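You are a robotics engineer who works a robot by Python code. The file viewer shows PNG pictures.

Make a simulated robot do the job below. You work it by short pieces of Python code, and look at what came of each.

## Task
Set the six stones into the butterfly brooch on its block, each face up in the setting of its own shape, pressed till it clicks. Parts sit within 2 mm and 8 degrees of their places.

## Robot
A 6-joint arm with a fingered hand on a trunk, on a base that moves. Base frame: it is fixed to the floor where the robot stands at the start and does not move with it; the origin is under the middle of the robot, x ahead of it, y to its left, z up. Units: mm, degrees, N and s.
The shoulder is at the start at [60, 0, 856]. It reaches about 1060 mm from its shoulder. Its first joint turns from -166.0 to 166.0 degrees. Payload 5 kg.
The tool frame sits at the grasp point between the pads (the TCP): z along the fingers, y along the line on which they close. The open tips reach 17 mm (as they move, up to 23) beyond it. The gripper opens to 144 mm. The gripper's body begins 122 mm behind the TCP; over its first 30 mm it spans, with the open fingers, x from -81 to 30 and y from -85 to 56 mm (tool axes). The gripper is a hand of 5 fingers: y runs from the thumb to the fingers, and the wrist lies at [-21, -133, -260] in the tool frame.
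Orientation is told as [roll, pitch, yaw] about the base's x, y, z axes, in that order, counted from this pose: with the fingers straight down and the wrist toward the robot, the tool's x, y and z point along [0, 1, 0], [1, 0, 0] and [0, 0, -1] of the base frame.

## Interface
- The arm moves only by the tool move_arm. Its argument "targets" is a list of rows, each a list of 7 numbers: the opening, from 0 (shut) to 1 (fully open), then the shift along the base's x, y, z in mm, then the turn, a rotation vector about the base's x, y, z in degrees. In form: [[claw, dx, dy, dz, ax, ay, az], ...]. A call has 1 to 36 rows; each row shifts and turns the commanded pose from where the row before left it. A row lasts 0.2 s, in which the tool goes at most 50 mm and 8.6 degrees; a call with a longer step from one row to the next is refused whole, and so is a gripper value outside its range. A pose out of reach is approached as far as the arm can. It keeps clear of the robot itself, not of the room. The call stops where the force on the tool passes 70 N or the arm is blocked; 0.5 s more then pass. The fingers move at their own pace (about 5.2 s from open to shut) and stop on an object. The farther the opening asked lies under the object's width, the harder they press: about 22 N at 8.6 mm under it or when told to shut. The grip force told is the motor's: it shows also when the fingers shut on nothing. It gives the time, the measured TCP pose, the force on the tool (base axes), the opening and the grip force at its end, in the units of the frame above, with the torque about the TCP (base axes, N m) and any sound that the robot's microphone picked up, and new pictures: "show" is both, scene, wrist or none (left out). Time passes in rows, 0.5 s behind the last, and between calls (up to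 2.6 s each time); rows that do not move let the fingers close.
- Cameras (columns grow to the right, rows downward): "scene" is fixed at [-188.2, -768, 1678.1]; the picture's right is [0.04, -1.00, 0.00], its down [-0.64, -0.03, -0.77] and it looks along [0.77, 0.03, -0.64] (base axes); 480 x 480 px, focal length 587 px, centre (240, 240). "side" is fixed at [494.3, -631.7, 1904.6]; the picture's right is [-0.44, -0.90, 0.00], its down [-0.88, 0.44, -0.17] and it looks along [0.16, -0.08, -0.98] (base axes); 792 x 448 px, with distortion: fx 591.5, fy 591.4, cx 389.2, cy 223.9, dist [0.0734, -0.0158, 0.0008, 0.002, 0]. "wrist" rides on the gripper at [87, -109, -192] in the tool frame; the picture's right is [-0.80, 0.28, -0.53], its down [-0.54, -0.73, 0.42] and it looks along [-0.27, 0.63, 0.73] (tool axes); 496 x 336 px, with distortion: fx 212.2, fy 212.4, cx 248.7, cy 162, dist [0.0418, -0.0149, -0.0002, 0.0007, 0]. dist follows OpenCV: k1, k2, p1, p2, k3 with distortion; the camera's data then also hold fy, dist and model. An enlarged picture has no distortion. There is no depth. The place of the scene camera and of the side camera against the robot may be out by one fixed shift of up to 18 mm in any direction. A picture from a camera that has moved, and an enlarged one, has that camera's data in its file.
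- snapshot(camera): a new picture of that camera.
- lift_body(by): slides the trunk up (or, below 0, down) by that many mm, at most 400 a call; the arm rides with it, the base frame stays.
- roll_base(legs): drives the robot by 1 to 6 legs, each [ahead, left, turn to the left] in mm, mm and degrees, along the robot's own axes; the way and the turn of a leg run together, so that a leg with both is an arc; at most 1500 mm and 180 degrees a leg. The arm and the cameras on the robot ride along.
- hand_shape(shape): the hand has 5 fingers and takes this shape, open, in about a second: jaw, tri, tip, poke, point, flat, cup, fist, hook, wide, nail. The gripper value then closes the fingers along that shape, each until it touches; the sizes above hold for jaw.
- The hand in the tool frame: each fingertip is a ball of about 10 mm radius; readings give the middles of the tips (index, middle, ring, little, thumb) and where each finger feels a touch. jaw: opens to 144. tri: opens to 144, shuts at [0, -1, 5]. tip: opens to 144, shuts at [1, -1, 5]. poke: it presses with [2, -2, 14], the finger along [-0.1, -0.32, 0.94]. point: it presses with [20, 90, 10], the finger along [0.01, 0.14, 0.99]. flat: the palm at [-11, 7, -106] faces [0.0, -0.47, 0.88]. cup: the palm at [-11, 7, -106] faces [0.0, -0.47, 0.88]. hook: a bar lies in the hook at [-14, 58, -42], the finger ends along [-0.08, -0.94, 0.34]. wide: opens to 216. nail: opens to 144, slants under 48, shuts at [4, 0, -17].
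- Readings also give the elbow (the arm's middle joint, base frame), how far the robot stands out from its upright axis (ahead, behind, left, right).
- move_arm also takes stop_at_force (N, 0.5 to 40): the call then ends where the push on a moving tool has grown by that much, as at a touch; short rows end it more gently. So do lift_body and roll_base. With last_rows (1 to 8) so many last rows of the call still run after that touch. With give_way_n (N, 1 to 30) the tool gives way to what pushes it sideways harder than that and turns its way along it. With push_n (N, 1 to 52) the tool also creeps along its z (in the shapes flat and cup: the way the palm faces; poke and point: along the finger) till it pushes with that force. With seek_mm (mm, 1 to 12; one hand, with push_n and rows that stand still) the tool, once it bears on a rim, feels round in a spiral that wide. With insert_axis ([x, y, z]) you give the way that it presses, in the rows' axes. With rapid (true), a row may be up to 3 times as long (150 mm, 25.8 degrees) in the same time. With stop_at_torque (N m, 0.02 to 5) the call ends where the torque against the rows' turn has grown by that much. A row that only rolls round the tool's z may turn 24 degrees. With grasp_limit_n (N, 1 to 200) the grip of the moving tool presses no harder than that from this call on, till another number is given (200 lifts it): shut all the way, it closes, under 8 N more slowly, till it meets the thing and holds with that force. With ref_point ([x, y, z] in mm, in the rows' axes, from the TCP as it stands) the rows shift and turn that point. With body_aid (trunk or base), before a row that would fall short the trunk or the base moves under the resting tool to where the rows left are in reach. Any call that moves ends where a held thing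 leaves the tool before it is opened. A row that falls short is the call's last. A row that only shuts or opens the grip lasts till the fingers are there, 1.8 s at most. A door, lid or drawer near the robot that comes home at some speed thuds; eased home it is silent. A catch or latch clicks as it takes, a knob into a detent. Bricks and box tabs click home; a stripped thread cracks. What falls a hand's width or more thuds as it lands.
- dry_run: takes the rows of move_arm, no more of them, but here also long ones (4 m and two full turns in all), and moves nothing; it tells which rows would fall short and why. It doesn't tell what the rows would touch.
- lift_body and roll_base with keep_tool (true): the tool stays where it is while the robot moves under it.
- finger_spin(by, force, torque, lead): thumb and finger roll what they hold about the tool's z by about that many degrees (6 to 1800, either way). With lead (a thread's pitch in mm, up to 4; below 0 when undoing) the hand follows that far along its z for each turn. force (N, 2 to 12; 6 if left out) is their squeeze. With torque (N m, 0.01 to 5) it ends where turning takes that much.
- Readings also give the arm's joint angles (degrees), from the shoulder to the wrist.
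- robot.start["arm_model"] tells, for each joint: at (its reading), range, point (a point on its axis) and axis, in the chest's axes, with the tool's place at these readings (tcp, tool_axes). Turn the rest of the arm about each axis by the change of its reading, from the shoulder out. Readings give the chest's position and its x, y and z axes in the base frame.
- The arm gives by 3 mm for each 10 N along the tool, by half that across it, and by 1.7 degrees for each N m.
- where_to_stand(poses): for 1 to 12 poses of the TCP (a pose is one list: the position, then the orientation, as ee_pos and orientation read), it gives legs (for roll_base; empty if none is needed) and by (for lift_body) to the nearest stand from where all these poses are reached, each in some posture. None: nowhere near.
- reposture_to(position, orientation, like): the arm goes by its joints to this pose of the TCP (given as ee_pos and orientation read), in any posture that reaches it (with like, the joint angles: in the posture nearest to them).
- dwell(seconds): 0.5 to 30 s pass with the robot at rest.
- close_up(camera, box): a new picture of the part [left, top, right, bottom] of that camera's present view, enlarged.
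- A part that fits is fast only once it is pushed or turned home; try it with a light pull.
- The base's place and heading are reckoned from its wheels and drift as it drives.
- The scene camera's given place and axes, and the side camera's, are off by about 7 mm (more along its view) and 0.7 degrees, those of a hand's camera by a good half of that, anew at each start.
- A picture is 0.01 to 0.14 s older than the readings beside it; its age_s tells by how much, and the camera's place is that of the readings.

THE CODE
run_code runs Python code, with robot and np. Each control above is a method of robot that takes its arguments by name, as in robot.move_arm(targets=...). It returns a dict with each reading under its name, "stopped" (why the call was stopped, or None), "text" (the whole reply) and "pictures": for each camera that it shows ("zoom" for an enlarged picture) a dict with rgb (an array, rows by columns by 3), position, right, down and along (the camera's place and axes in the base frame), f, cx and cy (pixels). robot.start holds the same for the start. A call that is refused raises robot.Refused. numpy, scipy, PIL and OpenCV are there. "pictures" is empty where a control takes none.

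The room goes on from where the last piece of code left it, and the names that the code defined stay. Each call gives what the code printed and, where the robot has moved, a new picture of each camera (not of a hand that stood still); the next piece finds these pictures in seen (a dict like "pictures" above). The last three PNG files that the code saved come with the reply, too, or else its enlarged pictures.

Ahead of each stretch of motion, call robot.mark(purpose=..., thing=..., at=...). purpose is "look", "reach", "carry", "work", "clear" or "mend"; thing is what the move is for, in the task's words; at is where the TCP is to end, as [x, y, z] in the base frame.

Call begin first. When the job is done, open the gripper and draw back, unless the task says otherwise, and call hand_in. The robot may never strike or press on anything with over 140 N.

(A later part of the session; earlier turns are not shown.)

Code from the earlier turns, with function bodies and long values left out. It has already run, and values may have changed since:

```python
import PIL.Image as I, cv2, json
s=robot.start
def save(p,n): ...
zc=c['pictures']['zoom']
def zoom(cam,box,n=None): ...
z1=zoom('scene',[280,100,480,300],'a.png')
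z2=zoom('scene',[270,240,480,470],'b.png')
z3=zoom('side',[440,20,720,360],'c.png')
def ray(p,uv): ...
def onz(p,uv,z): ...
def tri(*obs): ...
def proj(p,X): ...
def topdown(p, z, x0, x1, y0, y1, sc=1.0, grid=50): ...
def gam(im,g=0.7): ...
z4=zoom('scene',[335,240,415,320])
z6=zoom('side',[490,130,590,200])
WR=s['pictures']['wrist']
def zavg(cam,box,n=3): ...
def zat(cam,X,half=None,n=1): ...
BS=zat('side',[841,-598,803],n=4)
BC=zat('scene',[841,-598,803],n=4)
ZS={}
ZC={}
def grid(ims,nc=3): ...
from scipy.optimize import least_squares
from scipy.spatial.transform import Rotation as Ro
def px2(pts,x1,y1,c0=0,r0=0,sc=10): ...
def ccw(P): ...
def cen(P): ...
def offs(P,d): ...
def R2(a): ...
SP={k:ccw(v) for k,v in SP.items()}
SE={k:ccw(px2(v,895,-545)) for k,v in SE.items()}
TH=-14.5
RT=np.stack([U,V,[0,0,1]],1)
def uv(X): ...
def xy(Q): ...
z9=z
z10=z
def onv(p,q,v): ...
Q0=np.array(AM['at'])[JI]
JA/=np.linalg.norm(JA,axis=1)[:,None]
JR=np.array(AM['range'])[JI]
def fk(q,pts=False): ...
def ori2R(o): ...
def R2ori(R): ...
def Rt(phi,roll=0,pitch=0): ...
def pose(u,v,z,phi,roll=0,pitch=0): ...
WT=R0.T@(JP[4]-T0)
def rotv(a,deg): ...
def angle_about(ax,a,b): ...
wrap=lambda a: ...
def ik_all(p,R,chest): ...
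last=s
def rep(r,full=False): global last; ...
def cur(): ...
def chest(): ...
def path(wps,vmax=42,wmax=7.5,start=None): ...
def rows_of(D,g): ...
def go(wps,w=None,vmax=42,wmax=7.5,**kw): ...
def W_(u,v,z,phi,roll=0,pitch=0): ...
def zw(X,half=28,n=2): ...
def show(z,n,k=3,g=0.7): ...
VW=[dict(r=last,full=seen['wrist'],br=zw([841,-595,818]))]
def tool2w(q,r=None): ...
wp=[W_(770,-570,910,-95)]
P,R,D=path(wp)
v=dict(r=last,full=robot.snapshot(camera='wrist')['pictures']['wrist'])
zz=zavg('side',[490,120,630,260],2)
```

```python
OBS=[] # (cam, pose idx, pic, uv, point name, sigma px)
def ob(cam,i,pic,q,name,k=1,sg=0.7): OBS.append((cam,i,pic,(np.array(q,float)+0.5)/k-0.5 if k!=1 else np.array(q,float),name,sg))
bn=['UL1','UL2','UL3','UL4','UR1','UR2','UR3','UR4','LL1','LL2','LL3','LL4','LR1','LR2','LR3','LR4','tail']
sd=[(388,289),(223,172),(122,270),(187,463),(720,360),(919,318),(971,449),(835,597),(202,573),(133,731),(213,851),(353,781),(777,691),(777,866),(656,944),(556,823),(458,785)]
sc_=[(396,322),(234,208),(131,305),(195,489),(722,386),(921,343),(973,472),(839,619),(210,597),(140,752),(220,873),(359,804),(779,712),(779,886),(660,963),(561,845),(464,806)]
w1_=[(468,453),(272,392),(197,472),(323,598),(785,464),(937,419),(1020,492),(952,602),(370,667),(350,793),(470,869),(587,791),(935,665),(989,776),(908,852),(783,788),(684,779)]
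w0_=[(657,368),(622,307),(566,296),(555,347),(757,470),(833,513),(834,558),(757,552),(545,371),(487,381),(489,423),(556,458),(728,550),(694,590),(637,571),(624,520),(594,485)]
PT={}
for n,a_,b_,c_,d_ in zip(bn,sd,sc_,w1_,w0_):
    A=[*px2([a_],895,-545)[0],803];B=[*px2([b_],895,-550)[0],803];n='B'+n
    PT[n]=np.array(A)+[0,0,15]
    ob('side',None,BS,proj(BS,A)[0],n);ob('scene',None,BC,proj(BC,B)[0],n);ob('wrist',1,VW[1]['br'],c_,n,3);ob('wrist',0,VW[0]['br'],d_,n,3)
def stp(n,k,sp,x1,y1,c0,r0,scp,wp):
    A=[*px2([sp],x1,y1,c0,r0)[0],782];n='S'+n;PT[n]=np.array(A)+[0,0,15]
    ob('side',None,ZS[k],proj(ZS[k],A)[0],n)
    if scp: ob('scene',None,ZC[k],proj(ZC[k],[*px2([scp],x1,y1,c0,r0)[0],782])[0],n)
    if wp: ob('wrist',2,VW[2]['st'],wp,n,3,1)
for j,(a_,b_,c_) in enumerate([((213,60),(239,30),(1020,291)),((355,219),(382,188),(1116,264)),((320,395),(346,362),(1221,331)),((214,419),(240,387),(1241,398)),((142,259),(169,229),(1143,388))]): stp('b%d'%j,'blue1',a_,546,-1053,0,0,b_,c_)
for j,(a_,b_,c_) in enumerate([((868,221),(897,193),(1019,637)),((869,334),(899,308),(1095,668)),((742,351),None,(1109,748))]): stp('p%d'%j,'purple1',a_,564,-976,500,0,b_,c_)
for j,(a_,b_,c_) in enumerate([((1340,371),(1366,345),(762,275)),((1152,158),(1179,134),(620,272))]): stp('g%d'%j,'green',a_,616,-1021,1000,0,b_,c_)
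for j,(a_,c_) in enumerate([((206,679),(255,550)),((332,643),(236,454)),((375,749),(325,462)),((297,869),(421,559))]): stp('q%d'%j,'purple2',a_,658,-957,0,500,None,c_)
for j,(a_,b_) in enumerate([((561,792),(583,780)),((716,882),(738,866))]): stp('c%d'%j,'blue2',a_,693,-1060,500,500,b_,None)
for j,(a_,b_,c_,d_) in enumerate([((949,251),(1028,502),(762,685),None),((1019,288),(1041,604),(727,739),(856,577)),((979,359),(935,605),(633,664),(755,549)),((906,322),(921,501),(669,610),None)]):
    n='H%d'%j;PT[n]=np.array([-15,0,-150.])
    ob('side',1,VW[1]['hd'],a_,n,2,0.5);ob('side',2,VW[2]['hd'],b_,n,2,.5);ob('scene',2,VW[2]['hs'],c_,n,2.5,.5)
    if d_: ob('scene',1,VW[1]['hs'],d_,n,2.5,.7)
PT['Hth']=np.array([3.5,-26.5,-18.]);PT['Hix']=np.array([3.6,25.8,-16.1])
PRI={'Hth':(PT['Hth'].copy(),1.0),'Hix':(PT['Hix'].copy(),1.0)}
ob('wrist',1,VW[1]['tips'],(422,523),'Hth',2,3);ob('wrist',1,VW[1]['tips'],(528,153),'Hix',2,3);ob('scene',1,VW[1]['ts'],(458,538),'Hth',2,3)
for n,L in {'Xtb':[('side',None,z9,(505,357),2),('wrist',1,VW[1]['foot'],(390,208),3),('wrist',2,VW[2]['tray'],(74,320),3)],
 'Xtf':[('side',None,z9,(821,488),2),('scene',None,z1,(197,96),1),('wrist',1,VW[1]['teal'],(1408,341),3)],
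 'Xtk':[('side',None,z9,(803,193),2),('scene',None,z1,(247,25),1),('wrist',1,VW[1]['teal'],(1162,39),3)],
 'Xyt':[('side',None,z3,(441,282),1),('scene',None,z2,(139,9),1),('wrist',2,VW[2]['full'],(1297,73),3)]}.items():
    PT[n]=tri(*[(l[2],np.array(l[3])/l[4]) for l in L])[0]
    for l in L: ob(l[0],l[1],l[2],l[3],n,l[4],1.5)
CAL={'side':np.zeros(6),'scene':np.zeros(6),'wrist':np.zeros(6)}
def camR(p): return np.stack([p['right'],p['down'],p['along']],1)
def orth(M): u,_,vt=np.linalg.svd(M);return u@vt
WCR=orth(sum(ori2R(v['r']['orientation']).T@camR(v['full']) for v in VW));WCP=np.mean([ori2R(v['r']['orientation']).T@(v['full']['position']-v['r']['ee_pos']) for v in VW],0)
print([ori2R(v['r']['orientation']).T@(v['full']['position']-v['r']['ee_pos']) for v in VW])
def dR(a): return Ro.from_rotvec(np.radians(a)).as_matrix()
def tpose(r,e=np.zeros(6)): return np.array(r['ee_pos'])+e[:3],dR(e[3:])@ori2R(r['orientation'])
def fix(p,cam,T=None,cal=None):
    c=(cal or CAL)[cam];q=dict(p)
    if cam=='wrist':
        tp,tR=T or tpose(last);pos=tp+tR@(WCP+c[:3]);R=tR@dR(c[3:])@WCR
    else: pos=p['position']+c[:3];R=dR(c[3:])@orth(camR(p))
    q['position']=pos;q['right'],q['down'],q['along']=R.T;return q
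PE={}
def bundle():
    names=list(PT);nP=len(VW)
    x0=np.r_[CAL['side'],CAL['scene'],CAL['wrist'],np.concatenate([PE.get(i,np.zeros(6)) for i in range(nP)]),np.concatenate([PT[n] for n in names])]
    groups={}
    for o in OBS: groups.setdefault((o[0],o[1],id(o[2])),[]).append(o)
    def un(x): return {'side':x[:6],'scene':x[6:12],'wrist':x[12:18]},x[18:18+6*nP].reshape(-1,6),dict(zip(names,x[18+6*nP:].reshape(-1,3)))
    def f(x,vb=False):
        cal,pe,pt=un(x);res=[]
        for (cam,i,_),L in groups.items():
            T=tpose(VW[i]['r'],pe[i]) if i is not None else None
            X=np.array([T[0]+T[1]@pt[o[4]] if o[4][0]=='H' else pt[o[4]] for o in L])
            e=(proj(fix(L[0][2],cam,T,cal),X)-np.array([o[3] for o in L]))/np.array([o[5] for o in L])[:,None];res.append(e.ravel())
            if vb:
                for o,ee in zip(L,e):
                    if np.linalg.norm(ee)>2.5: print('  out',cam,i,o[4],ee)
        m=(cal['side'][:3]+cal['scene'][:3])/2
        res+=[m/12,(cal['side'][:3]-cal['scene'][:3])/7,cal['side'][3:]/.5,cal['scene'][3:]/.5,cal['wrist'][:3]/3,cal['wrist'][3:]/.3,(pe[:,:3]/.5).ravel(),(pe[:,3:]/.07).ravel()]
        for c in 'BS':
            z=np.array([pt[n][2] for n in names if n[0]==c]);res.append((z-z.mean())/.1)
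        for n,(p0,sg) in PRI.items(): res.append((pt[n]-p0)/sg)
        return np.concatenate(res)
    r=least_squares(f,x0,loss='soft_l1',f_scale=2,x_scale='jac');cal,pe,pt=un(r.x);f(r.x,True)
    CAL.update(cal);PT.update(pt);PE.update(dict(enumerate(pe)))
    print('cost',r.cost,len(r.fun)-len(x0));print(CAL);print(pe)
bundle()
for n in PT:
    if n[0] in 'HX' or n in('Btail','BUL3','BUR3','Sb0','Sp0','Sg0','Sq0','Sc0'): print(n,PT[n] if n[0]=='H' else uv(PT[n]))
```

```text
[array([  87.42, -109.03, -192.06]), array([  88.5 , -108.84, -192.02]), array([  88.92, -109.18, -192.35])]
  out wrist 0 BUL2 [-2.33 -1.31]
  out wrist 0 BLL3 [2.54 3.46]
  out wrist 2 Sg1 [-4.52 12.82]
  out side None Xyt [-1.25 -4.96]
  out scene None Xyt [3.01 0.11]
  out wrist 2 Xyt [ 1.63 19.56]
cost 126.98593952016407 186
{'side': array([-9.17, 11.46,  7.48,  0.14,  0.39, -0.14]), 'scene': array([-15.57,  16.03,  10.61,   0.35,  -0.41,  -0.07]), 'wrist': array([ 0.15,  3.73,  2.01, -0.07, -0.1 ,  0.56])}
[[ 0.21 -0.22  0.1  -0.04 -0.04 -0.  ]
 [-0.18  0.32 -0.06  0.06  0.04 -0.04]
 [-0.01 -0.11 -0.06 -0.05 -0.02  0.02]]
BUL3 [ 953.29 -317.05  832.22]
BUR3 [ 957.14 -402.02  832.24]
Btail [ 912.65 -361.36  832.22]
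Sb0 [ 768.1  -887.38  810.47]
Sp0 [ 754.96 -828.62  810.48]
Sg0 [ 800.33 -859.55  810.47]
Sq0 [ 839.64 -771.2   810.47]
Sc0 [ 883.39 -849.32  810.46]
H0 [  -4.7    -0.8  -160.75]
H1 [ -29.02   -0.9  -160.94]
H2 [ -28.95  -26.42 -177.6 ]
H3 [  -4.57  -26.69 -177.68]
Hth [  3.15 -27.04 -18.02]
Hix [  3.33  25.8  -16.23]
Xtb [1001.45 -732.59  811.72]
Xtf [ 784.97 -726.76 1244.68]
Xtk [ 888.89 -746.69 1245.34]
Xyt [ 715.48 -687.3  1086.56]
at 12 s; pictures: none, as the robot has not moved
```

```python
sn=robot.snapshot(camera='wrist');print({k:v for k,v in sn.items() if k!='pictures'})
for v in VW: print([v[k]['position'] for k in v if k in('full','br','foot','st','tips')])
Rs=ori2R(s['orientation']);WCR=orth(Rs.T@camR(WR));WCP=Rs.T@(WR['position']-s['ee_pos']);print(WCP)
def rfrom(p,base=None):
    R=orth(camR(p))@WCR.T;r=dict(base or last);r['ee_pos']=list(p['position']-R@WCP);r['orientation']=list(R2ori(R));return r
for v,k in zip(VW,['br','br','st']):
    v['r0']=v.get('r0',v['r']);v['r']=rfrom(v[k],v['r']);print(np.array(v['r']['ee_pos']),v['r0']['ee_pos'],np.array(v['r']['orientation']))
OBS[:]=[o for o in OBS if not(o[0]=='wrist' and o[4] in('Sg1','Xyt'))]
bundle()
for n in PT:
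    if n[0] in 'HX' or n in('Btail','BUL3','BUR3','Sb0','Sp0','Sg0','Sq0','Sc0'): print(n,PT[n] if n[0]=='H' else uv(PT[n]))
```

```text
{'stopped': None, 'text': 'taken', 'taken': ''}
[array([  27.4, -677.2, 1429.5]), array([  27.4, -677.2, 1429.5])]
[array([ 570.8, -490.2, 1235.8]), array([ 570.8, -490.2, 1235.8]), array([ 570.8, -490.2, 1235.8]), array([ 570.8, -490.2, 1235.8])]
[array([ 721.9, -669.6, 1100.1]), array([ 721.9, -669.6, 1100.1])]
[  87.49 -108.18 -192.11]
[ 135.69 -764.23 1237.24] [136.4, -763.9, 1237.1] [0.04 0.05 0.18]
[ 562.69 -628.25 1043.08] [562.3, -629.7, 1043.4] [  0.06   0.28 -54.22]
[ 602.37 -741.55  908.26] [600.7, -742.2, 908.1] [  -0.14   -0.03 -109.88]
  out wrist 0 BUL2 [-2.35 -1.25]
  out wrist 0 BLL3 [2.65 3.39]
cost 48.59313632489905 182
{'side': array([-11.27,  11.69,   6.64,   0.13,   0.24,   0.1 ]), 'scene': array([-14.33,  13.94,   9.9 ,   0.33,  -0.43,   0.15]), 'wrist': array([ 0.63,  3.13,  2.19, -0.07, -0.15,  0.37])}
[[ 0.18 -0.12  0.07 -0.03 -0.02  0.02]
 [-0.04  0.17  0.2   0.02  0.04 -0.05]
 [-0.12 -0.06 -0.29 -0.03 -0.03  0.01]]
BUL3 [ 953.41 -315.34  831.97]
BUR3 [ 957.58 -400.31  831.99]
Btail [ 912.92 -359.81  831.97]
Sb0 [ 770.5  -886.3   810.23]
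Sp0 [ 757.13 -827.62  810.25]
Sg0 [ 802.62 -858.36  810.24]
Sq0 [ 841.56 -769.96  810.24]
Sc0 [ 885.67 -847.83  810.22]
H0 [  -5.77   -0.72 -161.06]
H1 [ -30.07   -0.72 -161.27]
H2 [ -30.15  -26.24 -177.9 ]
H3 [  -5.79  -26.61 -177.95]
Hth [  2.97 -26.57 -17.91]
Hix [  3.44  26.04 -16.36]
Xtb [1003.13 -731.06  811.13]
Xtf [ 786.05 -725.67 1244.48]
Xtk [ 889.95 -745.18 1245.15]
Xyt [ 707.22 -684.42 1093.79]
at 12 s; pictures: none, as the robot has not moved
```

```python
sd_=lambda p:fix(p,'side');sc2=lambda p:fix(p,'scene')
def wr_(i,k): return fix(VW[i][k],'wrist',tpose(VW[i]['r'],PE.get(i,np.zeros(6))))
ZG=PT['Sb0'][2];ZB=PT['Btail'][2]
def remap(P,z0,pic,cam,z1): return np.array([onz(fix(pic,cam),q,z1)[:2] for q in proj(pic,np.c_[P,np.full(len(P),z0)])])
STP={k:remap(P,782,ZS[k],'side',ZG) for k,P in SP.items()}
STP['blue2']=remap(SP['blue2']-[-1.4,2.2],782,ZC['blue2'],'scene',ZG)
SET={k:remap(P,803,BS,'side',ZB) for k,P in SE.items()}
U2=lambda P:np.asarray(P)@RT[:2,:2]
for k,P in STP.items(): print(k,U2(cen(P)),np.linalg.norm(np.roll(P,-1,0)-P,axis=1))
for k,P in SET.items(): print(k,U2(cen(P)))
print('red',uv(onz(wr_(1,'foot'),(755/3,700/3),808)))
print('floor',uv(tri((sc2(ZC['blue1']),proj(ZC['blue1'],[*px2([(149,270)],546,-1053)[0],782])[0]),(wr_(2,'st'),(1124/3,414/3)))[0]))
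print('teal feet',uv(onz(wr_(1,'foot'),(660/3,735/3),811)),uv(onz(wr_(1,'foot'),(815/3,730/3),811)),uv(onz(sc2(z4),(329,393),811)),uv(onz(sd_(z6),(364,118),811)),uv(onz(wr_(2,'tray'),(572/3,558/3),811)),uv(onz(sd_(z6),(125,148),811)))
YP=[];TP=[]
for a_,b_ in [((482,407),(188,429)),((508,400),(235,439)),((451,373),(160,371)),((513,275),(238,32)),((477,282),(186,22)),((441,282),(139,9)),((478,366),(135,102)),((513,359),(192,114)),((553,358),(246,133))]:
    X,r=tri((sd_(z3),a_),(sc2(z2),b_));print('yellow',uv(X),r);YP.append(uv(X))
for a_,b_ in [((570,28),(358,36)),((533,41),(301,33)),((495,49),(247,26)),((582,138),(320,109)),((541,145),(261,100)),((504,161),(200,96))]:
    X,r=tri((sd_(z3),a_),(sc2(z1),b_));print('teal',uv(X),r);TP.append(uv(X))
print('tray corner',uv(tri((sd_(zz),(1134/2,706/2)),(sc2(zc),(345,433)),(wr_(2,'st'),(1425/3,365/3)))[0]),uv(tri((sd_(zz),(590/2,818/2)),(wr_(2,'tray'),(1225/3,908/3)))[0]),uv(onz(sc2(zc),(366,73),815)))
print('big tray corner',uv(tri((sd_(zz),(328/2,382/2)),(wr_(2,'tray'),(765/3,706/3)))[0]))
print('sill',uv(tri((sd_(zz),(1243/2,738/2)),(sc2(z2),(403,243)),(wr_(2,'full'),(958/3,195/3)))[0]),'window jamb',uv(tri((sd_(zz),(1522/2,773/2)),(wr_(2,'full'),(1010/3,172/3)))[0]),uv(tri((sd_(zz),(1487/2,672/2)),(wr_(2,'full'),(957/3,175/3)))[0]))
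print('table corner',uv(tri((sd_(z9),(848/2,173/2)),(sc2(z10),(853/2,439/2)))[0]))
def vline(p1,q1,p2,q2):
    (o1,d1),(o2,d2)=ray(p1,q1),ray(p2,q2);t=np.linalg.solve(np.c_[d1[:2],-d2[:2]],(o2-o1)[:2]);return uv(o1+d1*t[0])
print('room corner',vline(sd_(z9),(958/2,5/2),sc2(z10),(950/2,215/2)),vline(wr_(1,'teal'),(920/3,10/3),sc2(z10),(950/2,215/2)))
show(VW[2]['yel'],'a.png',3,0.55)
```

```text
blue1 [ 752.66 -894.57] [20.69 17.2  10.64 17.58 20.89]
purple1 [ 751.06 -818.14] [16.05 12.54 11.07 14.22 17.04]
green [ 810.39 -846.81] [ 8.75 13.6   8.76  8.76 13.61  8.74]
purple2 [ 835.27 -777.16] [17.18 14.   11.21 12.82 15.94]
blue2 [ 891.35 -863.18] [21.21 17.5  10.87 17.48 20.63]
UL [ 948.89 -332.47]
UR [ 951.39 -383.6 ]
LL [ 916.79 -339.69]
LR [ 918.72 -379.55]
body [ 930.2  -358.96]
red [ 908.35 -777.03  808.  ]
floor [ 749.65 -884.25  805.2 ]
teal feet [ 900.23 -749.61  811.  ] [ 900.77 -785.33  811.  ] [ 896.2  -822.07  811.  ] [ 894.32 -820.53  811.  ] [ 899.8  -747.03  811.  ] [ 899.93 -747.88  811.  ]
yellow [ 555.31 -775.09  798.34] [2.6, 2.6]
yellow [ 557.12 -812.59  799.09] [2.2, 2.2]
yellow [ 609.3  -744.87  788.36] [1.0, 1.0]
yellow [ 698.72 -759.8  1096.7 ] [0.3, 0.3]
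yellow [ 699.33 -721.13 1096.3 ] [0.1, 0.1]
yellow [ 707.26 -684.5  1093.81] [0.3, 0.3]
yellow [ 613.6  -701.61 1088.3 ] [1.0, 1.0]
yellow [ 613.55 -740.61 1087.37] [0.1, 0.1]
yellow [ 605.61 -780.01 1088.58] [1.3, 1.3]
teal [ 894.68 -817.55 1245.13] [0.5, 0.5]
teal [ 889.38 -781.17 1244.75] [0.8, 0.8]
teal [ 888.89 -745.45 1244.9 ] [0.7, 0.7]
teal [ 791.86 -800.53 1244.22] [0.3, 0.3]
teal [ 793.46 -764.14 1243.39] [0.3, 0.3]
teal [ 785.47 -727.49 1244.71] [0.1, 0.1]
tray corner [ 710.19 -923.7   812.51] [ 710.4  -760.54  811.96] [ 944.33 -922.54  815.  ]
big tray corner [ 847.35 -709.34  841.33]
sill [ 688.43 -910.1   932.09] window jamb [ 662.43 -958.25  957.02] [ 688.53 -968.35  930.91]
table corner [1073.39 -952.7   801.73]
room corner [1090.11 -967.47  948.59] [1091.04 -967.63 1202.55]
at 12 s; pictures: a.png
```

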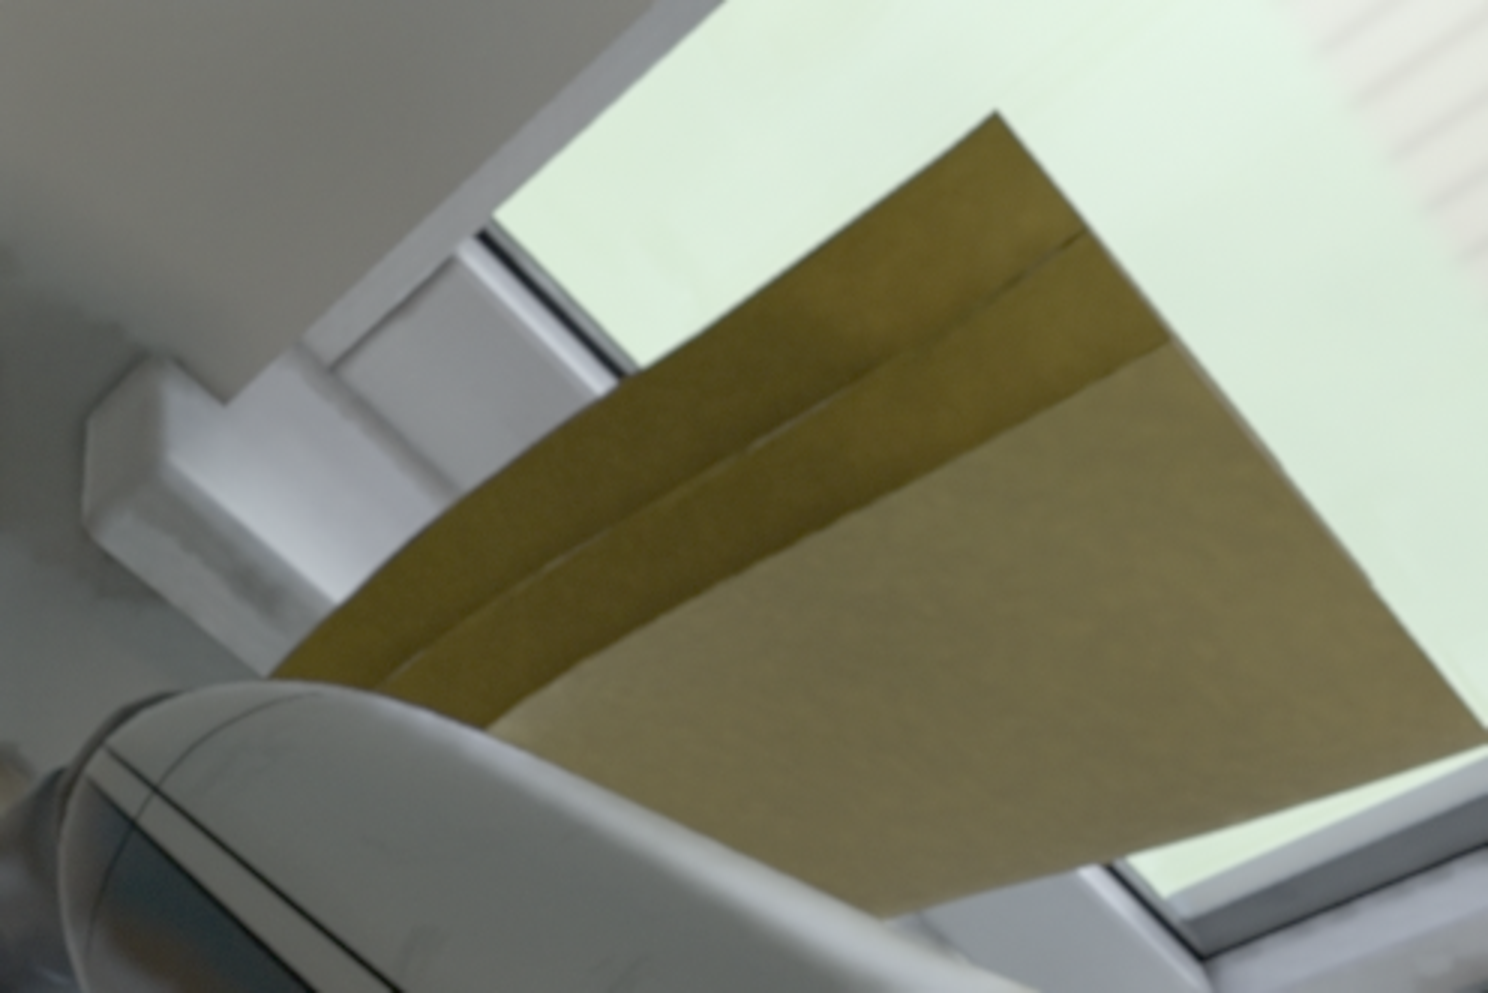

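```python
def intool(i,k,cam):
    T=tpose(VW[i]['r'],PE.get(i,np.zeros(6)));q=fix(VW[i][k],cam,T)
    q['position']=T[1].T@(q['position']-T[0])
    for a in('right','down','along'): q[a]=T[1].T@q[a]
    return q
s1,s2,d1,d2,wv=intool(1,'hs','scene'),intool(2,'hs','scene'),intool(1,'hd','side'),intool(2,'hd','side'),intool(2,'full','wrist')
A=lambda q,k:np.array(q)/k
for n,L in {'lPIP':[(s2,A((735,1147),2.5)),(s1,A((1037,975),2.5))],'lDIP':[(s2,A((657,1083),2.5)),(s1,A((917,978),2.5))],
'lMCP':[(s2,A((775,1000),2.5)),(s1,A((1062,785),2.5)),(d2,A((1162,775),2)),(d1,A((1163,283),2))],
'thIP':[(s2,A((565,1032),2.5)),(s1,A((663,1060),2.5))],'thMCP':[(s1,A((602,905),2.5)),(wv,A((865,805),3))],
'iPIP':[(s2,A((987,1050),2.5)),(d2,A((1262,550),2))],'iMCP':[(s2,A((945,815),2.5)),(d2,A((1178,432),2)),(d1,A((957,122),2))],
'mMCP':[(s2,A((925,895),2.5)),(d2,A((1212,548),2)),(d1,A((1047,150),2))],
'cam':[(s2,A((497,260),2.5)),(d2,A((472,100),2)),(d1,A((445,437),2))],
'ball':[(s2,A((275,243),2.5)),(s1,A((255,320),2.5)),(d2,A((452,550),2)),(d1,A((785,710),2))]}.items(): print(n,*tri(*L))
print([p['f']/np.linalg.norm(p['position']-WT)*k for p,k in((s1,2.5),(s2,2.5),(d1,2),(d2,2))])
```

```text
lPIP [-73.03  19.4  -62.96] [0.0, 0.0]
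lDIP [-61.41  -7.4  -66.04] [0.0, 0.0]
lMCP [ -69.06   27.99 -113.97] [0.4, 1.8, 0.6, 1.5]
thIP [-14.58 -55.15 -28.46] [0.6, 0.6]
thMCP [ -5.18 -62.4  -75.44] [0.4, 0.4]
iPIP [ -7.5   67.12 -57.74] [0.7, 0.7]
iMCP [  15.88   42.72 -113.97] [1.2, 0.1, 1.0]
mMCP [ -14.17   48.05 -111.68] [0.9, 0.7, 0.8]
cam [  91.49 -117.85 -206.33] [0.1, 0.5, 0.5]
ball [ -25.81 -128.3  -270.43] [6.8, 4.8, 3.8, 7.1]
[np.float64(4.738974718589542), np.float64(3.9524238507740344), np.float64(3.78256185015328), np.float64(4.824356494713741)]
at 12 s; pictures: none, as the robot has not moved
```

```python
from scipy.spatial import ConvexHull
from scipy import ndimage as ndi
def cap(a,b,r,r2=None,st=7):
    a=np.array(a,float);b=np.array(b,float);n=max(2,int(np.linalg.norm(b-a)/st)+1);t=np.linspace(0,1,n)[:,None]
    return np.c_[a+(b-a)*t,r+((r2 or r)-r)*t]
HA=np.array([0,.601,.799]);MCP={'i':(14,43,-114),'m':(-14,48,-112),'r':(-41,42,-115),'l':(-68,28,-114)}
def chain(P,R): return np.vstack([cap(P[i],P[i+1],R[i],R[i+1]) for i in range(len(P)-1)])
def hand_model(w=30):
    H={}
    H['thumb']=chain([(-4,-48,-130),(-5,-62+(31.5-w)*.25,-75),(-3,-41.5-w/2,-29),(3.5,-10.5-w/2,-18)],[20,14,12,10])
    H['index']=chain([MCP['i'],(3,69-(31.5-w)*.35,-58),(3,35+w/2,-31),(3.6,10+w/2,-16)],[13,13,11,9.5])
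    H['rest']=np.vstack([chain([MCP['m'],(-14,43,-52),(-13,12,-45),(-12.6,-5,-66)],[12,13,11,9]),chain([MCP['r'],(-38,34,-57),(-36,4,-55),(-34.6,-10.5,-79)],[12,13,11,9]),chain([MCP['l'],(-64,23,-63),(-53,-4,-66),(-51.6,-12.6,-88)],[12,13,11,9])])
    H['palm']=np.vstack([cap((-5,-55,-162),(14,30,-120),19,17),cap((-21,-55,-162),(-14,35,-120),22,18),cap((-38,-55,-162),(-41,30,-121),20,17),cap((-50,-35,-148),(-68,22,-117),17,14)])
    H['wrist']=cap(WT+HA*45,WT+HA*80,34,37)
    H['cam']=np.vstack([cap((91,-118,-206),(92,-121,-210),18),cap((91,-118,-206),(0,-100,-185),10)])
    return H
def arm_model(p,R,ch=None):
    ch=ch or chest();sol=ik_all(p,R,ch)
    if not sol: return None,None
    q=sol[1];_,_,P=fk(q,True);P=[ch[0]+ch[1]@x for x in P]
    Ra=ch[1]
    for i in range(4): Ra=Ra@rotv(JA[i],q[i]-Q0[i])
    a6=Ra@JA[4];W=P[4];e=np.cross(a6,[0,0,1.]);e/=np.linalg.norm(e);f=np.cross(a6,e)
    ring=[[*(W+a6*22+33*(np.cos(t)*e+np.sin(t)*f)),13] for t in np.linspace(0,2*np.pi,16,endpoint=False)]
    return q,np.vstack([cap(W,P[2],42,45,15),[[*(W-a6*10),46]],ring])
def draw(p,S,k=2,col=(0,255,0),im=None):
    if im is None: im=cv2.resize(gam(p['rgb'],.7),None,fx=k,fy=k,interpolation=cv2.INTER_CUBIC)
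    m=np.zeros(im.shape[:2],'uint8');d=(S[:,:3]-p['position'])@p['along']
    for q,r,dd in zip(proj(p,S[:,:3])*k,S[:,3],d):
        if dd>20 and abs(q).max()<1e4: cv2.circle(m,(int(q[0]),int(q[1])),int(r*p['f']*k/dd),255,-1)
    cv2.drawContours(im,cv2.findContours(m,cv2.RETR_LIST,cv2.CHAIN_APPROX_NONE)[0],-1,col,1);return im
def body(p,R,H,ch=None):
    q,a=arm_model(p,R,ch);S=np.vstack(list(H.values()));return np.vstack([np.c_[p+S[:,:3]@R.T,S[:,3]],a])
H=hand_model(31.5);ims=[]
for i in(1,2):
    S=body(*tpose(VW[i]['r'],PE[i]),H);ims.append((draw(sc2(VW[i]['hs']),S,1.7),draw(sd_(VW[i]['hd']),S,1.5)))
I.fromarray(np.hstack([ims[0][0],ims[1][0]])).save('a.png');I.fromarray(np.vstack([ims[0][1],ims[1][1]])).save('b.png')
# teal front edges: intersect traced edges with the leaning front plane
def onplane(p,q,P0,n):
    o,d=ray(p,q);o=uv(o);d=uv(d);return o+d*((P0-o)@n)/(d@n)
nT=np.array([434,0,107.]);print('right front edge')
TR=[onplane(sc2(z10),A(q,2),np.array([898,0,811.]),nT) for q in [(551,618),(535,520),(527,450),(555,400),(590,340),(597,270),(580,180),(570,110),(580,40)]]+[onplane(sc2(z1),q,np.array([898,0,811.]),nT) for q in[(290,175),(305,150),(320,112)]]
print(np.array(TR))
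print('right back edge');TRB=[onplane(sc2(z1),q,np.array([1003,0,811.]),nT) for q in[(360,36),(335,95),(308,165),(307,200),(312,260),(300,320),(275,365)]];print(np.array(TRB))
print('left front edge');TL=[onplane(sc2(z1),q,np.array([898,0,811.]),nT) for q in[(197,96),(180,140),(160,200),(168,245),(180,290),(178,335),(160,390),(158,420)]];print(np.array(TL))
nY=np.array([297,0,-57.])
print('yellow right');YR=[onplane(sc2(z2),q,np.array([557,0,800.]),nY) for q in[(246,133),(257,180),(270,220),(279,265),(272,300),(260,340)]];print(np.array(YR))
print('yellow fold2');YF=[onplane(sc2(z2),q,np.array([557,0,800.]),nY) for q in[(192,114),(205,155),(222,200),(231,245),(225,285),(214,330),(213,370),(222,410),(235,439)]];print(np.array(YF))
```

```text
right front edge
[[ 898.15 -823.41  810.41]
 [ 880.1  -807.1   883.6 ]
 [ 868.09 -797.71  932.34]
 [ 858.95 -804.39  969.37]
 [ 848.62 -812.43 1011.3 ]
 [ 838.23 -809.1  1053.45]
 [ 826.37 -796.12 1101.53]
 [ 817.65 -787.73 1136.89]
 [ 809.04 -786.41 1171.85]
 [ 805.64 -790.56 1185.64]
 [ 799.84 -796.55 1209.14]
 [ 791.73 -800.61 1242.03]]
right back edge
[[ 896.18 -818.47 1244.29]
 [ 909.24 -811.12 1191.31]
 [ 926.35 -803.29 1121.88]
 [ 935.19 -808.03 1086.04]
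 [ 951.19 -821.82 1021.15]
 [ 969.68 -823.62  946.13]
 [ 985.94 -811.9   880.21]]
left front edge
[[ 792.04 -725.27 1240.77]
 [ 801.69 -717.8  1201.66]
 [ 815.96 -708.81 1143.76]
 [ 826.72 -717.61 1100.11]
 [ 838.07 -729.92 1054.1 ]
 [ 850.98 -732.68 1001.73]
 [ 869.24 -724.1   927.67]
 [ 879.57 -725.4   885.74]]
yellow right
[[ 611.18 -778.88 1082.33]
 [ 604.28 -792.18 1046.36]
 [ 598.34 -806.32 1015.42]
 [ 591.24 -818.89  978.43]
 [ 584.97 -819.37  945.75]
 [ 577.34 -817.11  905.99]]
yellow fold2
[[ 612.38 -740.8  1088.58]
 [ 606.46 -754.19 1057.74]
 [ 599.87 -771.19 1023.37]
 [ 592.76 -783.21  986.34]
 [ 585.65 -784.42  949.3 ]
 [ 577.11 -782.77  904.8 ]
 [ 569.58 -787.71  865.57]
 [ 562.27 -800.32  827.44]
 [ 557.15 -814.58  800.79]]
at 12 s; pictures: a.png, b.png
```

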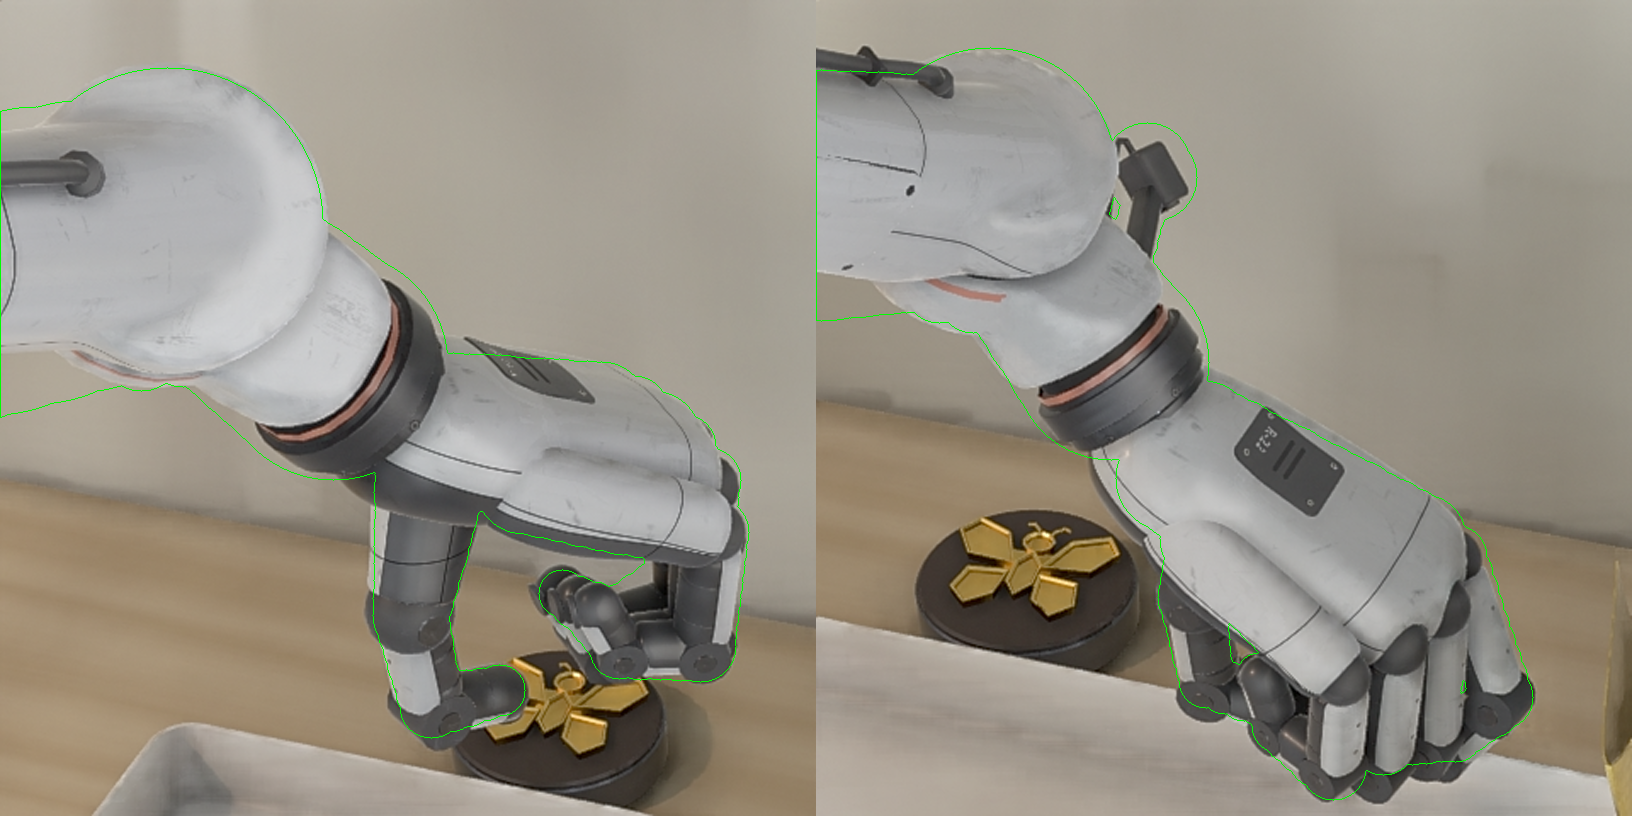

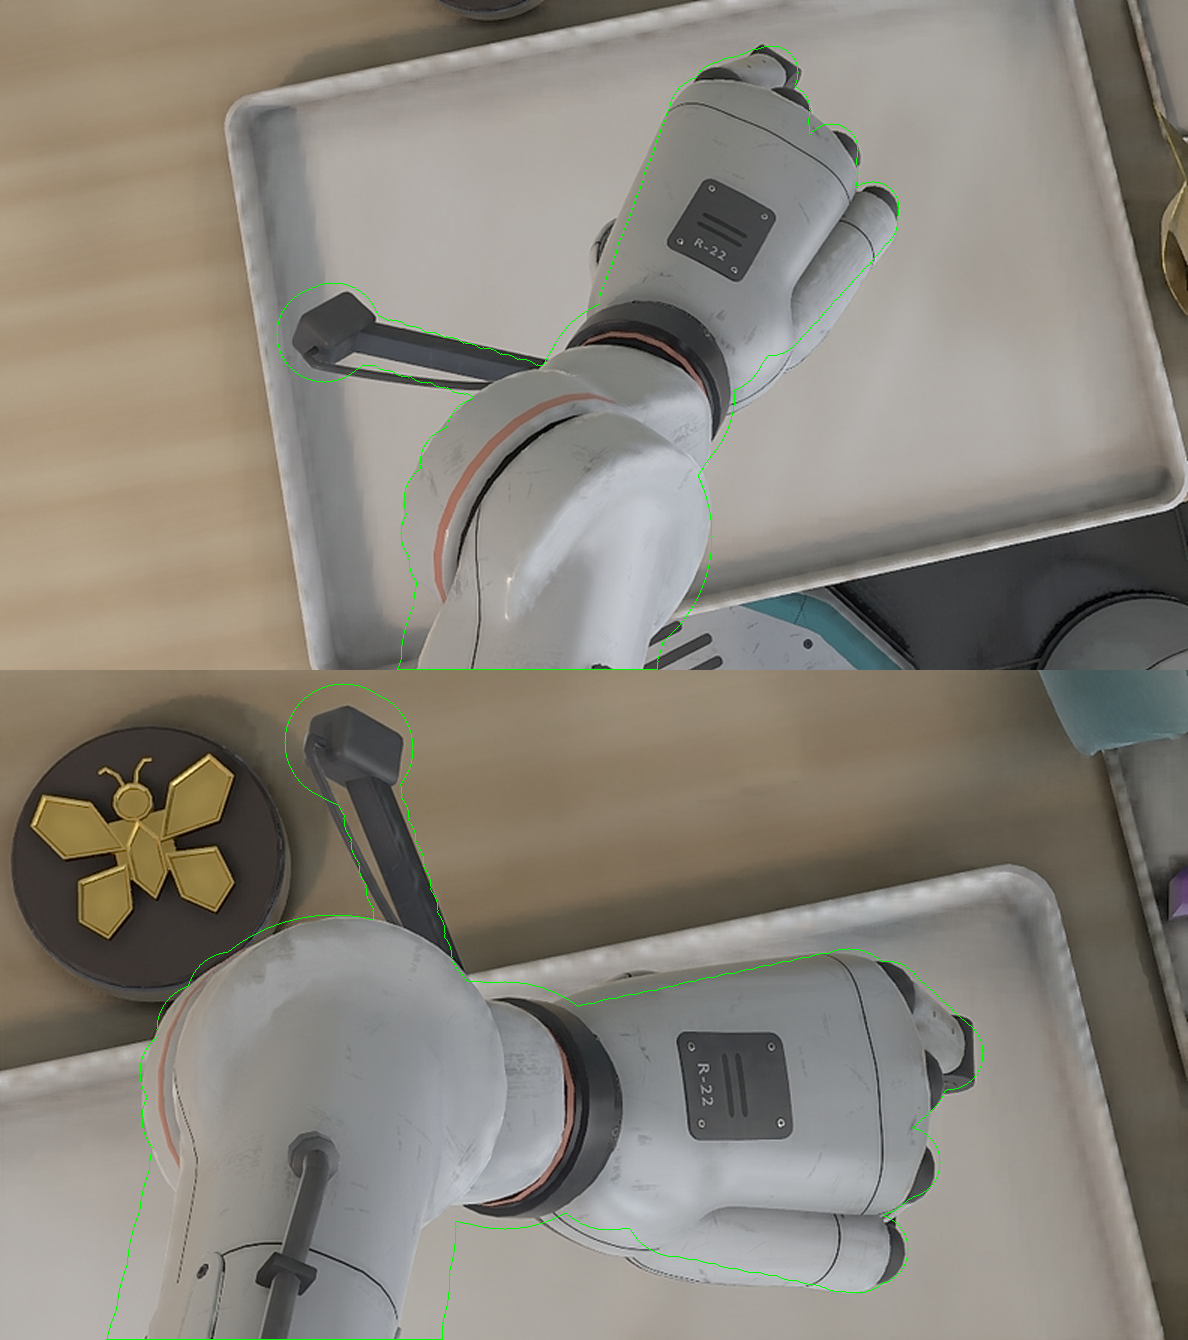

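```python
def hand_model(w=30):
    H={}
    H['thumb']=np.vstack([chain([(0,-50,-135),(0,-62+(31.5-w)*.25,-75),(-1,-41.5-w/2,-29),(3.5,-10.5-w/2,-18)],[22,16,14,10]),cap((8,-55,-120),(6,-58,-95),18)])
    H['index']=chain([MCP['i'],(3,69-(31.5-w)*.35,-58),(3,35+w/2,-30),(3.6,10+w/2,-16)],[13,14,12,9.5])
    H['rest']=np.vstack([chain([MCP['m'],(-14,43,-47),(-13,12,-43),(-12.6,-5,-66)],[12,14,12,9]),chain([MCP['r'],(-38,34,-52),(-36,4,-52),(-34.6,-10.5,-79)],[12,14,12,9]),chain([MCP['l'],(-64,23,-62),(-53,-4,-65),(-51.6,-12.6,-88)],[12,14,12,9])])
    H['palm']=np.vstack([cap((-3,-55,-164),(15,30,-121),21,18),cap((-21,-55,-166),(-14,35,-121),24,19),cap((-38,-57,-162),(-41,30,-121),25,18),cap((-53,-38,-148),(-68,22,-117),19,14)])
    H['wrist']=cap(WT+HA*45,WT+HA*78,32,35)
    H['cam']=np.vstack([cap((90,-115,-202),(92,-121,-210),15),cap((91,-118,-206),(0,-100,-185),10)])
    return H
def arm_model(p,R,ch=None):
    ch=ch or chest();sol=ik_all(p,R,ch)
    if not sol: return None,None
    q=sol[1];_,_,P=fk(q,True);P=[ch[0]+ch[1]@x for x in P]
    Ra=ch[1]
    for i in range(4): Ra=Ra@rotv(JA[i],q[i]-Q0[i])
    a6=Ra@JA[4];W=P[4];e=np.cross(a6,[0,0,1.]);e/=np.linalg.norm(e);f=np.cross(a6,e)
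    t=np.linspace(0,2*np.pi,16,endpoint=False)[:,None];ring=np.c_[W+a6*22+33*(np.cos(t)*e+np.sin(t)*f),np.full(16,13)]
    return q,np.vstack([cap(W-a6*6,P[2],36,45,15),[[*(W-a6*10),46]],ring])
tz=np.array([811,884,932,969,1011,1053,1101,1140,1172,1209,1245.]);tu=898-(tz-811)*107/434
tvr=np.array([-824,-808,-800,-805,-813,-810,-797,-788,-787,-797,-802.]);tvl=np.array([-745,-726,-723,-728,-733,-730,-717,-708,-711,-718,-724.])
TPTS=np.vstack([np.c_[tu-3,tvr,tz],np.c_[tu-3,tvl,tz],np.c_[tu+105,tvr-17,tz],np.c_[tu+105,tvl-20+35*(tz<900),tz],[[785,-725,1245]]])
yz=np.array([800,827,866,905,949,986,1023,1058,1096.]);yu=557+(yz-800)*57/297;yv=np.array([-814,-800,-788,-783,-784,-783,-771,-754,-740.])
YPTS=np.vstack([np.c_[yu-8,yv-40,yz],np.c_[yu-2,yv+42,yz],np.c_[yu+90,yv-24,yz],np.c_[yu+94,yv+60,yz]])
gs=4;g0=np.array([440,-1000,780.]);GU,GV,GZ=np.meshgrid(np.arange(440,1120,gs),np.arange(-1000,-560,gs),np.arange(780,1400,gs),indexing='ij');GP=np.stack([GU,GV,GZ],-1).reshape(-1,3).astype('float32')
from scipy.spatial import cKDTree
def hull_sdf(P):
    h=ConvexHull(P);S=[]
    for t in P[h.simplices]:
        n=int(max(np.linalg.norm(t[i]-t[i-1]) for i in range(3))/4)+2
        a,b=np.meshgrid(np.linspace(0,1,n),np.linspace(0,1,n));m=a+b<=1.0001
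        S.append(t[0]+a[m][:,None]*(t[1]-t[0])+b[m][:,None]*(t[2]-t[0]))
    S=np.vstack(S);S=S[np.unique(np.round(S/2.5),axis=0,return_index=True)[1]];T=cKDTree(S);E=h.equations
    def f(Q):
        d=(Q@E[:,:3].T+E[:,3]).max(1);m=(d>0)&(d<90)
        if m.any(): d[m]=T.query(Q[m])[0]
        return d
    return f
del GU,GV,GZ,GP
def box_sdf(lo,hi):
    lo=np.array(lo,float);hi=np.array(hi,float)
    def f(Q):
        d=np.maximum(lo-Q,Q-hi);return np.linalg.norm(np.maximum(d,0),axis=1)+np.minimum(d.max(1),0)
    return f
def umin(*fs): return lambda Q:np.min([f(Q) for f in fs],0)
OB={'teal':hull_sdf(TPTS),'yel':hull_sdf(YPTS),'wall':lambda Q:np.minimum(Q[:,1]+967,1090-Q[:,0]),'sill':box_sdf([0,-1000,895],[690,-905,933]),
'big':box_sdf([490,-714,790],[855,-180,843]),
'rim':umin(box_sdf([708,-763,800],[946,-757,812.5]),box_sdf([708,-926,800],[946,-920,812.5]),box_sdf([708,-926,800],[714,-757,812.5]),box_sdf([940,-926,800],[946,-757,812.5]))}
def prep(H): return np.vstack(list(H.values())),sum([[k]*len(x) for k,x in H.items()],[])
def clear(p,R,HM,ch=None,obs=('teal','yel','wall','sill','big'),all_=False):
    q,a=arm_model(p,R,ch)
    if q is None or q[2]<8 or (q<JR[:,0]).any() or (q>JR[:,1]).any(): return -99,'ik'
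    S,lab=HM;Q=uv(np.vstack([p+S[:,:3]@R.T,a[:,:3]]));r=np.r_[S[:,3],a[:,3]];out=[]
    for k in obs:
        d=OB[k](Q)-r;i=d.argmin();out.append((round(float(d[i]),1),k+':'+(lab[i] if i<len(lab) else 'arm')))
    return sorted(out) if all_ else min(out)
C={k:np.r_[cen(P),805] for k,P in STP.items()};C['red']=xy([911,-777,805])
PIN=np.array([3.5,-0.3,-17])
def gpose(c,phi,roll=0,pitch=0,h=10):
    R=Rt(phi,roll,pitch);return c+[0,0,h]-R@PIN,R
import time;t0=time.time()
HM=prep(hand_model(30));rolls=[-30,-20,-10,0,10,20,30]
for k in C:
    print(k,'roll',rolls)
    for phi in range(-150,31,10):
        row=[clear(*gpose(C[k],phi,ro),HM) for ro in rolls]
        if max(row)[0]>-8: print('%5d'%phi,' '.join('%4d %-11s'%r for r in row))
print(time.time()-t0)
```

```text
blue1 roll [-30, -20, -10, 0, 10, 20, 30]
purple1 roll [-30, -20, -10, 0, 10, 20, 30]
  -90  -19 teal:arm     -10 teal:arm      -4 yel:arm      -25 yel:arm      -43 yel:arm      -53 yel:wrist    -54 yel:palm   
  -80   -1 teal:arm      11 teal:arm     -14 yel:arm      -47 yel:arm      -53 yel:arm      -66 yel:wrist    -68 yel:wrist  
  -70   18 teal:arm       3 yel:arm      -29 yel:arm      -60 yel:arm      -65 yel:arm      -79 yel:wrist    -69 yel:wrist  
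  -60   27 yel:arm      -11 yel:arm      -51 yel:arm      -70 yel:arm      -75 yel:wrist    -67 yel:wrist    -58 yel:wrist  
  -50    8 yel:arm      -35 yel:arm      -63 yel:arm      -79 yel:arm      -60 yel:wrist    -47 yel:wrist    -52 yel:cam    
green roll [-30, -20, -10, 0, 10, 20, 30]
  -60  -16 teal:palm     -5 teal:arm     -33 yel:arm      -51 yel:arm      -67 yel:arm      -64 yel:arm      -57 yel:arm    
purple2 roll [-30, -20, -10, 0, 10, 20, 30]
 -130  -99 ik           -99 ik           -99 ik           -99 ik           -18 teal:cam      -4 big:thumb     -9 big:thumb  
 -120  -99 ik           -99 ik           -99 ik           -20 teal:palm     -5 big:thumb     -9 big:thumb    -13 big:thumb  
  -80  -99 ik           -33 teal:palm    -18 teal:palm     -7 big:thumb     -7 big:thumb    -24 yel:arm      -20 yel:wrist  
  -70  -48 teal:palm    -36 teal:palm    -22 teal:palm     -7 teal:palm    -23 yel:arm      -43 yel:arm      -49 yel:arm    
blue2 roll [-30, -20, -10, 0, 10, 20, 30]
red roll [-30, -20, -10, 0, 10, 20, 30]
1.3089332580566406
at 12 s; pictures: none, as the robot has not moved
```

```python
def hand_tip(w=30):
    H=hand_model(w)
    H['thumb']=np.vstack([chain([(0,-50,-135),(0,-52-w*.2,-73),(0,-30-w*.4,-27),(1,-11-w/2,4)],[22,16,14,11]),cap((8,-55,-120),(6,-55,-95),18)])
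    H['index']=chain([MCP['i'],(6,42+w*.25,-50),(3,27+w*.4,-20),(1,10+w/2,5)],[13,14,12,10])
    return H
PINT=np.array([1,-.5,4.5])
def gpose(c,phi,roll=0,pitch=0,h=10.5,pin=None):
    R=Rt(phi,roll,pitch);return c+[0,0,h]-R@(PIN if pin is None else pin),R
HT=prep(hand_tip(30));rolls=[-55,-45,-35,-25,-15,0,15,30]
for k in C:
    print(k,'roll',rolls)
    for phi in range(-160,31,10):
        row=[clear(*gpose(C[k],phi,ro,pin=PINT),HT) for ro in rolls]
        if max(row)[0]>-5: print('%5d'%phi,' '.join('%4d %-11s'%r for r in row))
for k,P in STP.items():
    E=np.roll(P,-1,0)-P;print(k,'normals (table frame)',wrap(np.degrees(np.arctan2(-E[:,0],E[:,1]))-TH))
```

```text
blue1 roll [-55, -45, -35, -25, -15, 0, 15, 30]
  -50    3 big:cam        6 teal:arm     -15 yel:arm      -41 yel:arm      -49 yel:arm      -34 yel:arm      -24 wall:rest    -37 wall:rest  
  -40    3 big:cam        9 yel:arm      -31 yel:arm      -50 yel:arm      -44 yel:arm      -27 yel:arm      -32 wall:rest    -49 wall:rest  
  -30    3 big:cam      -13 yel:arm      -42 yel:arm      -68 yel:arm      -41 yel:arm      -14 yel:cam      -38 wall:rest    -99 ik         
  -20   -2 yel:arm      -37 yel:arm      -72 yel:arm      -62 yel:arm      -37 yel:arm      -36 yel:cam      -41 wall:palm    -99 ik         
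purple1 roll [-55, -45, -35, -25, -15, 0, 15, 30]
  -80  -99 ik           -99 ik           -20 teal:wrist    -4 teal:arm       2 yel:arm      -49 yel:arm      -66 yel:wrist    -65 yel:wrist  
  -70  -99 ik            -6 teal:wrist     2 teal:wrist    15 teal:arm     -10 yel:arm      -53 yel:arm      -77 yel:wrist    -57 yel:wrist  
  -60   -2 teal:palm      3 teal:palm     12 teal:palm     14 yel:arm      -29 yel:arm      -55 yel:arm      -64 yel:wrist    -56 yel:cam    
  -50    3 big:cam        8 teal:palm     16 teal:palm     -7 yel:arm      -52 yel:arm      -60 yel:wrist    -44 yel:wrist    -58 yel:cam    
  -40    3 big:cam       16 teal:index    18 yel:arm      -27 yel:arm      -57 yel:arm      -60 yel:arm      -42 yel:cam      -43 yel:cam    
  -30    3 big:cam       23 big:thumb      2 yel:wrist    -33 yel:arm      -60 yel:arm      -57 yel:arm      -46 yel:cam      -27 sill:palm  
  -20    3 big:cam       10 yel:wrist    -20 yel:wrist    -44 yel:wrist    -64 yel:arm      -39 yel:arm      -57 yel:cam      -31 sill:palm  
  -10    3 big:cam       -7 yel:wrist    -39 yel:wrist    -59 yel:wrist    -60 yel:wrist    -48 yel:cam      -42 yel:cam      -99 ik         
green roll [-55, -45, -35, -25, -15, 0, 15, 30]
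purple2 roll [-55, -45, -35, -25, -15, 0, 15, 30]
 -130  -99 ik           -99 ik           -99 ik           -99 ik           -99 ik           -99 ik            -6 teal:cam      -2 big:rest   
 -120  -99 ik           -99 ik           -99 ik           -99 ik           -99 ik           -28 teal:palm      5 teal:thumb     1 big:thumb  
 -110  -99 ik           -99 ik           -99 ik           -99 ik           -99 ik           -18 teal:palm      6 big:thumb      1 big:thumb  
 -100  -99 ik           -99 ik           -99 ik           -99 ik           -99 ik           -10 teal:palm      6 big:thumb      2 big:thumb  
  -90  -99 ik           -99 ik           -99 ik           -99 ik           -41 teal:palm     -5 teal:palm      5 yel:arm       -5 yel:wrist  
blue2 roll [-55, -45, -35, -25, -15, 0, 15, 30]
red roll [-55, -45, -35, -25, -15, 0, 15, 30]
blue1 normals (table frame) [  85.06  128.88 -152.63  -86.54  -33.61]
purple1 normals (table frame) [ 158.29 -157.77  -74.81  -17.45   53.82]
green normals (table frame) [ 109.82  146.7  -178.98  -69.54  -33.88    1.64]
purple2 normals (table frame) [ 179.04 -108.37  -53.26   30.54   76.05]
blue2 normals (table frame) [ -33.68   20.84   84.41  165.13 -151.76]
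at 12 s; pictures: none, as the robot has not moved
```

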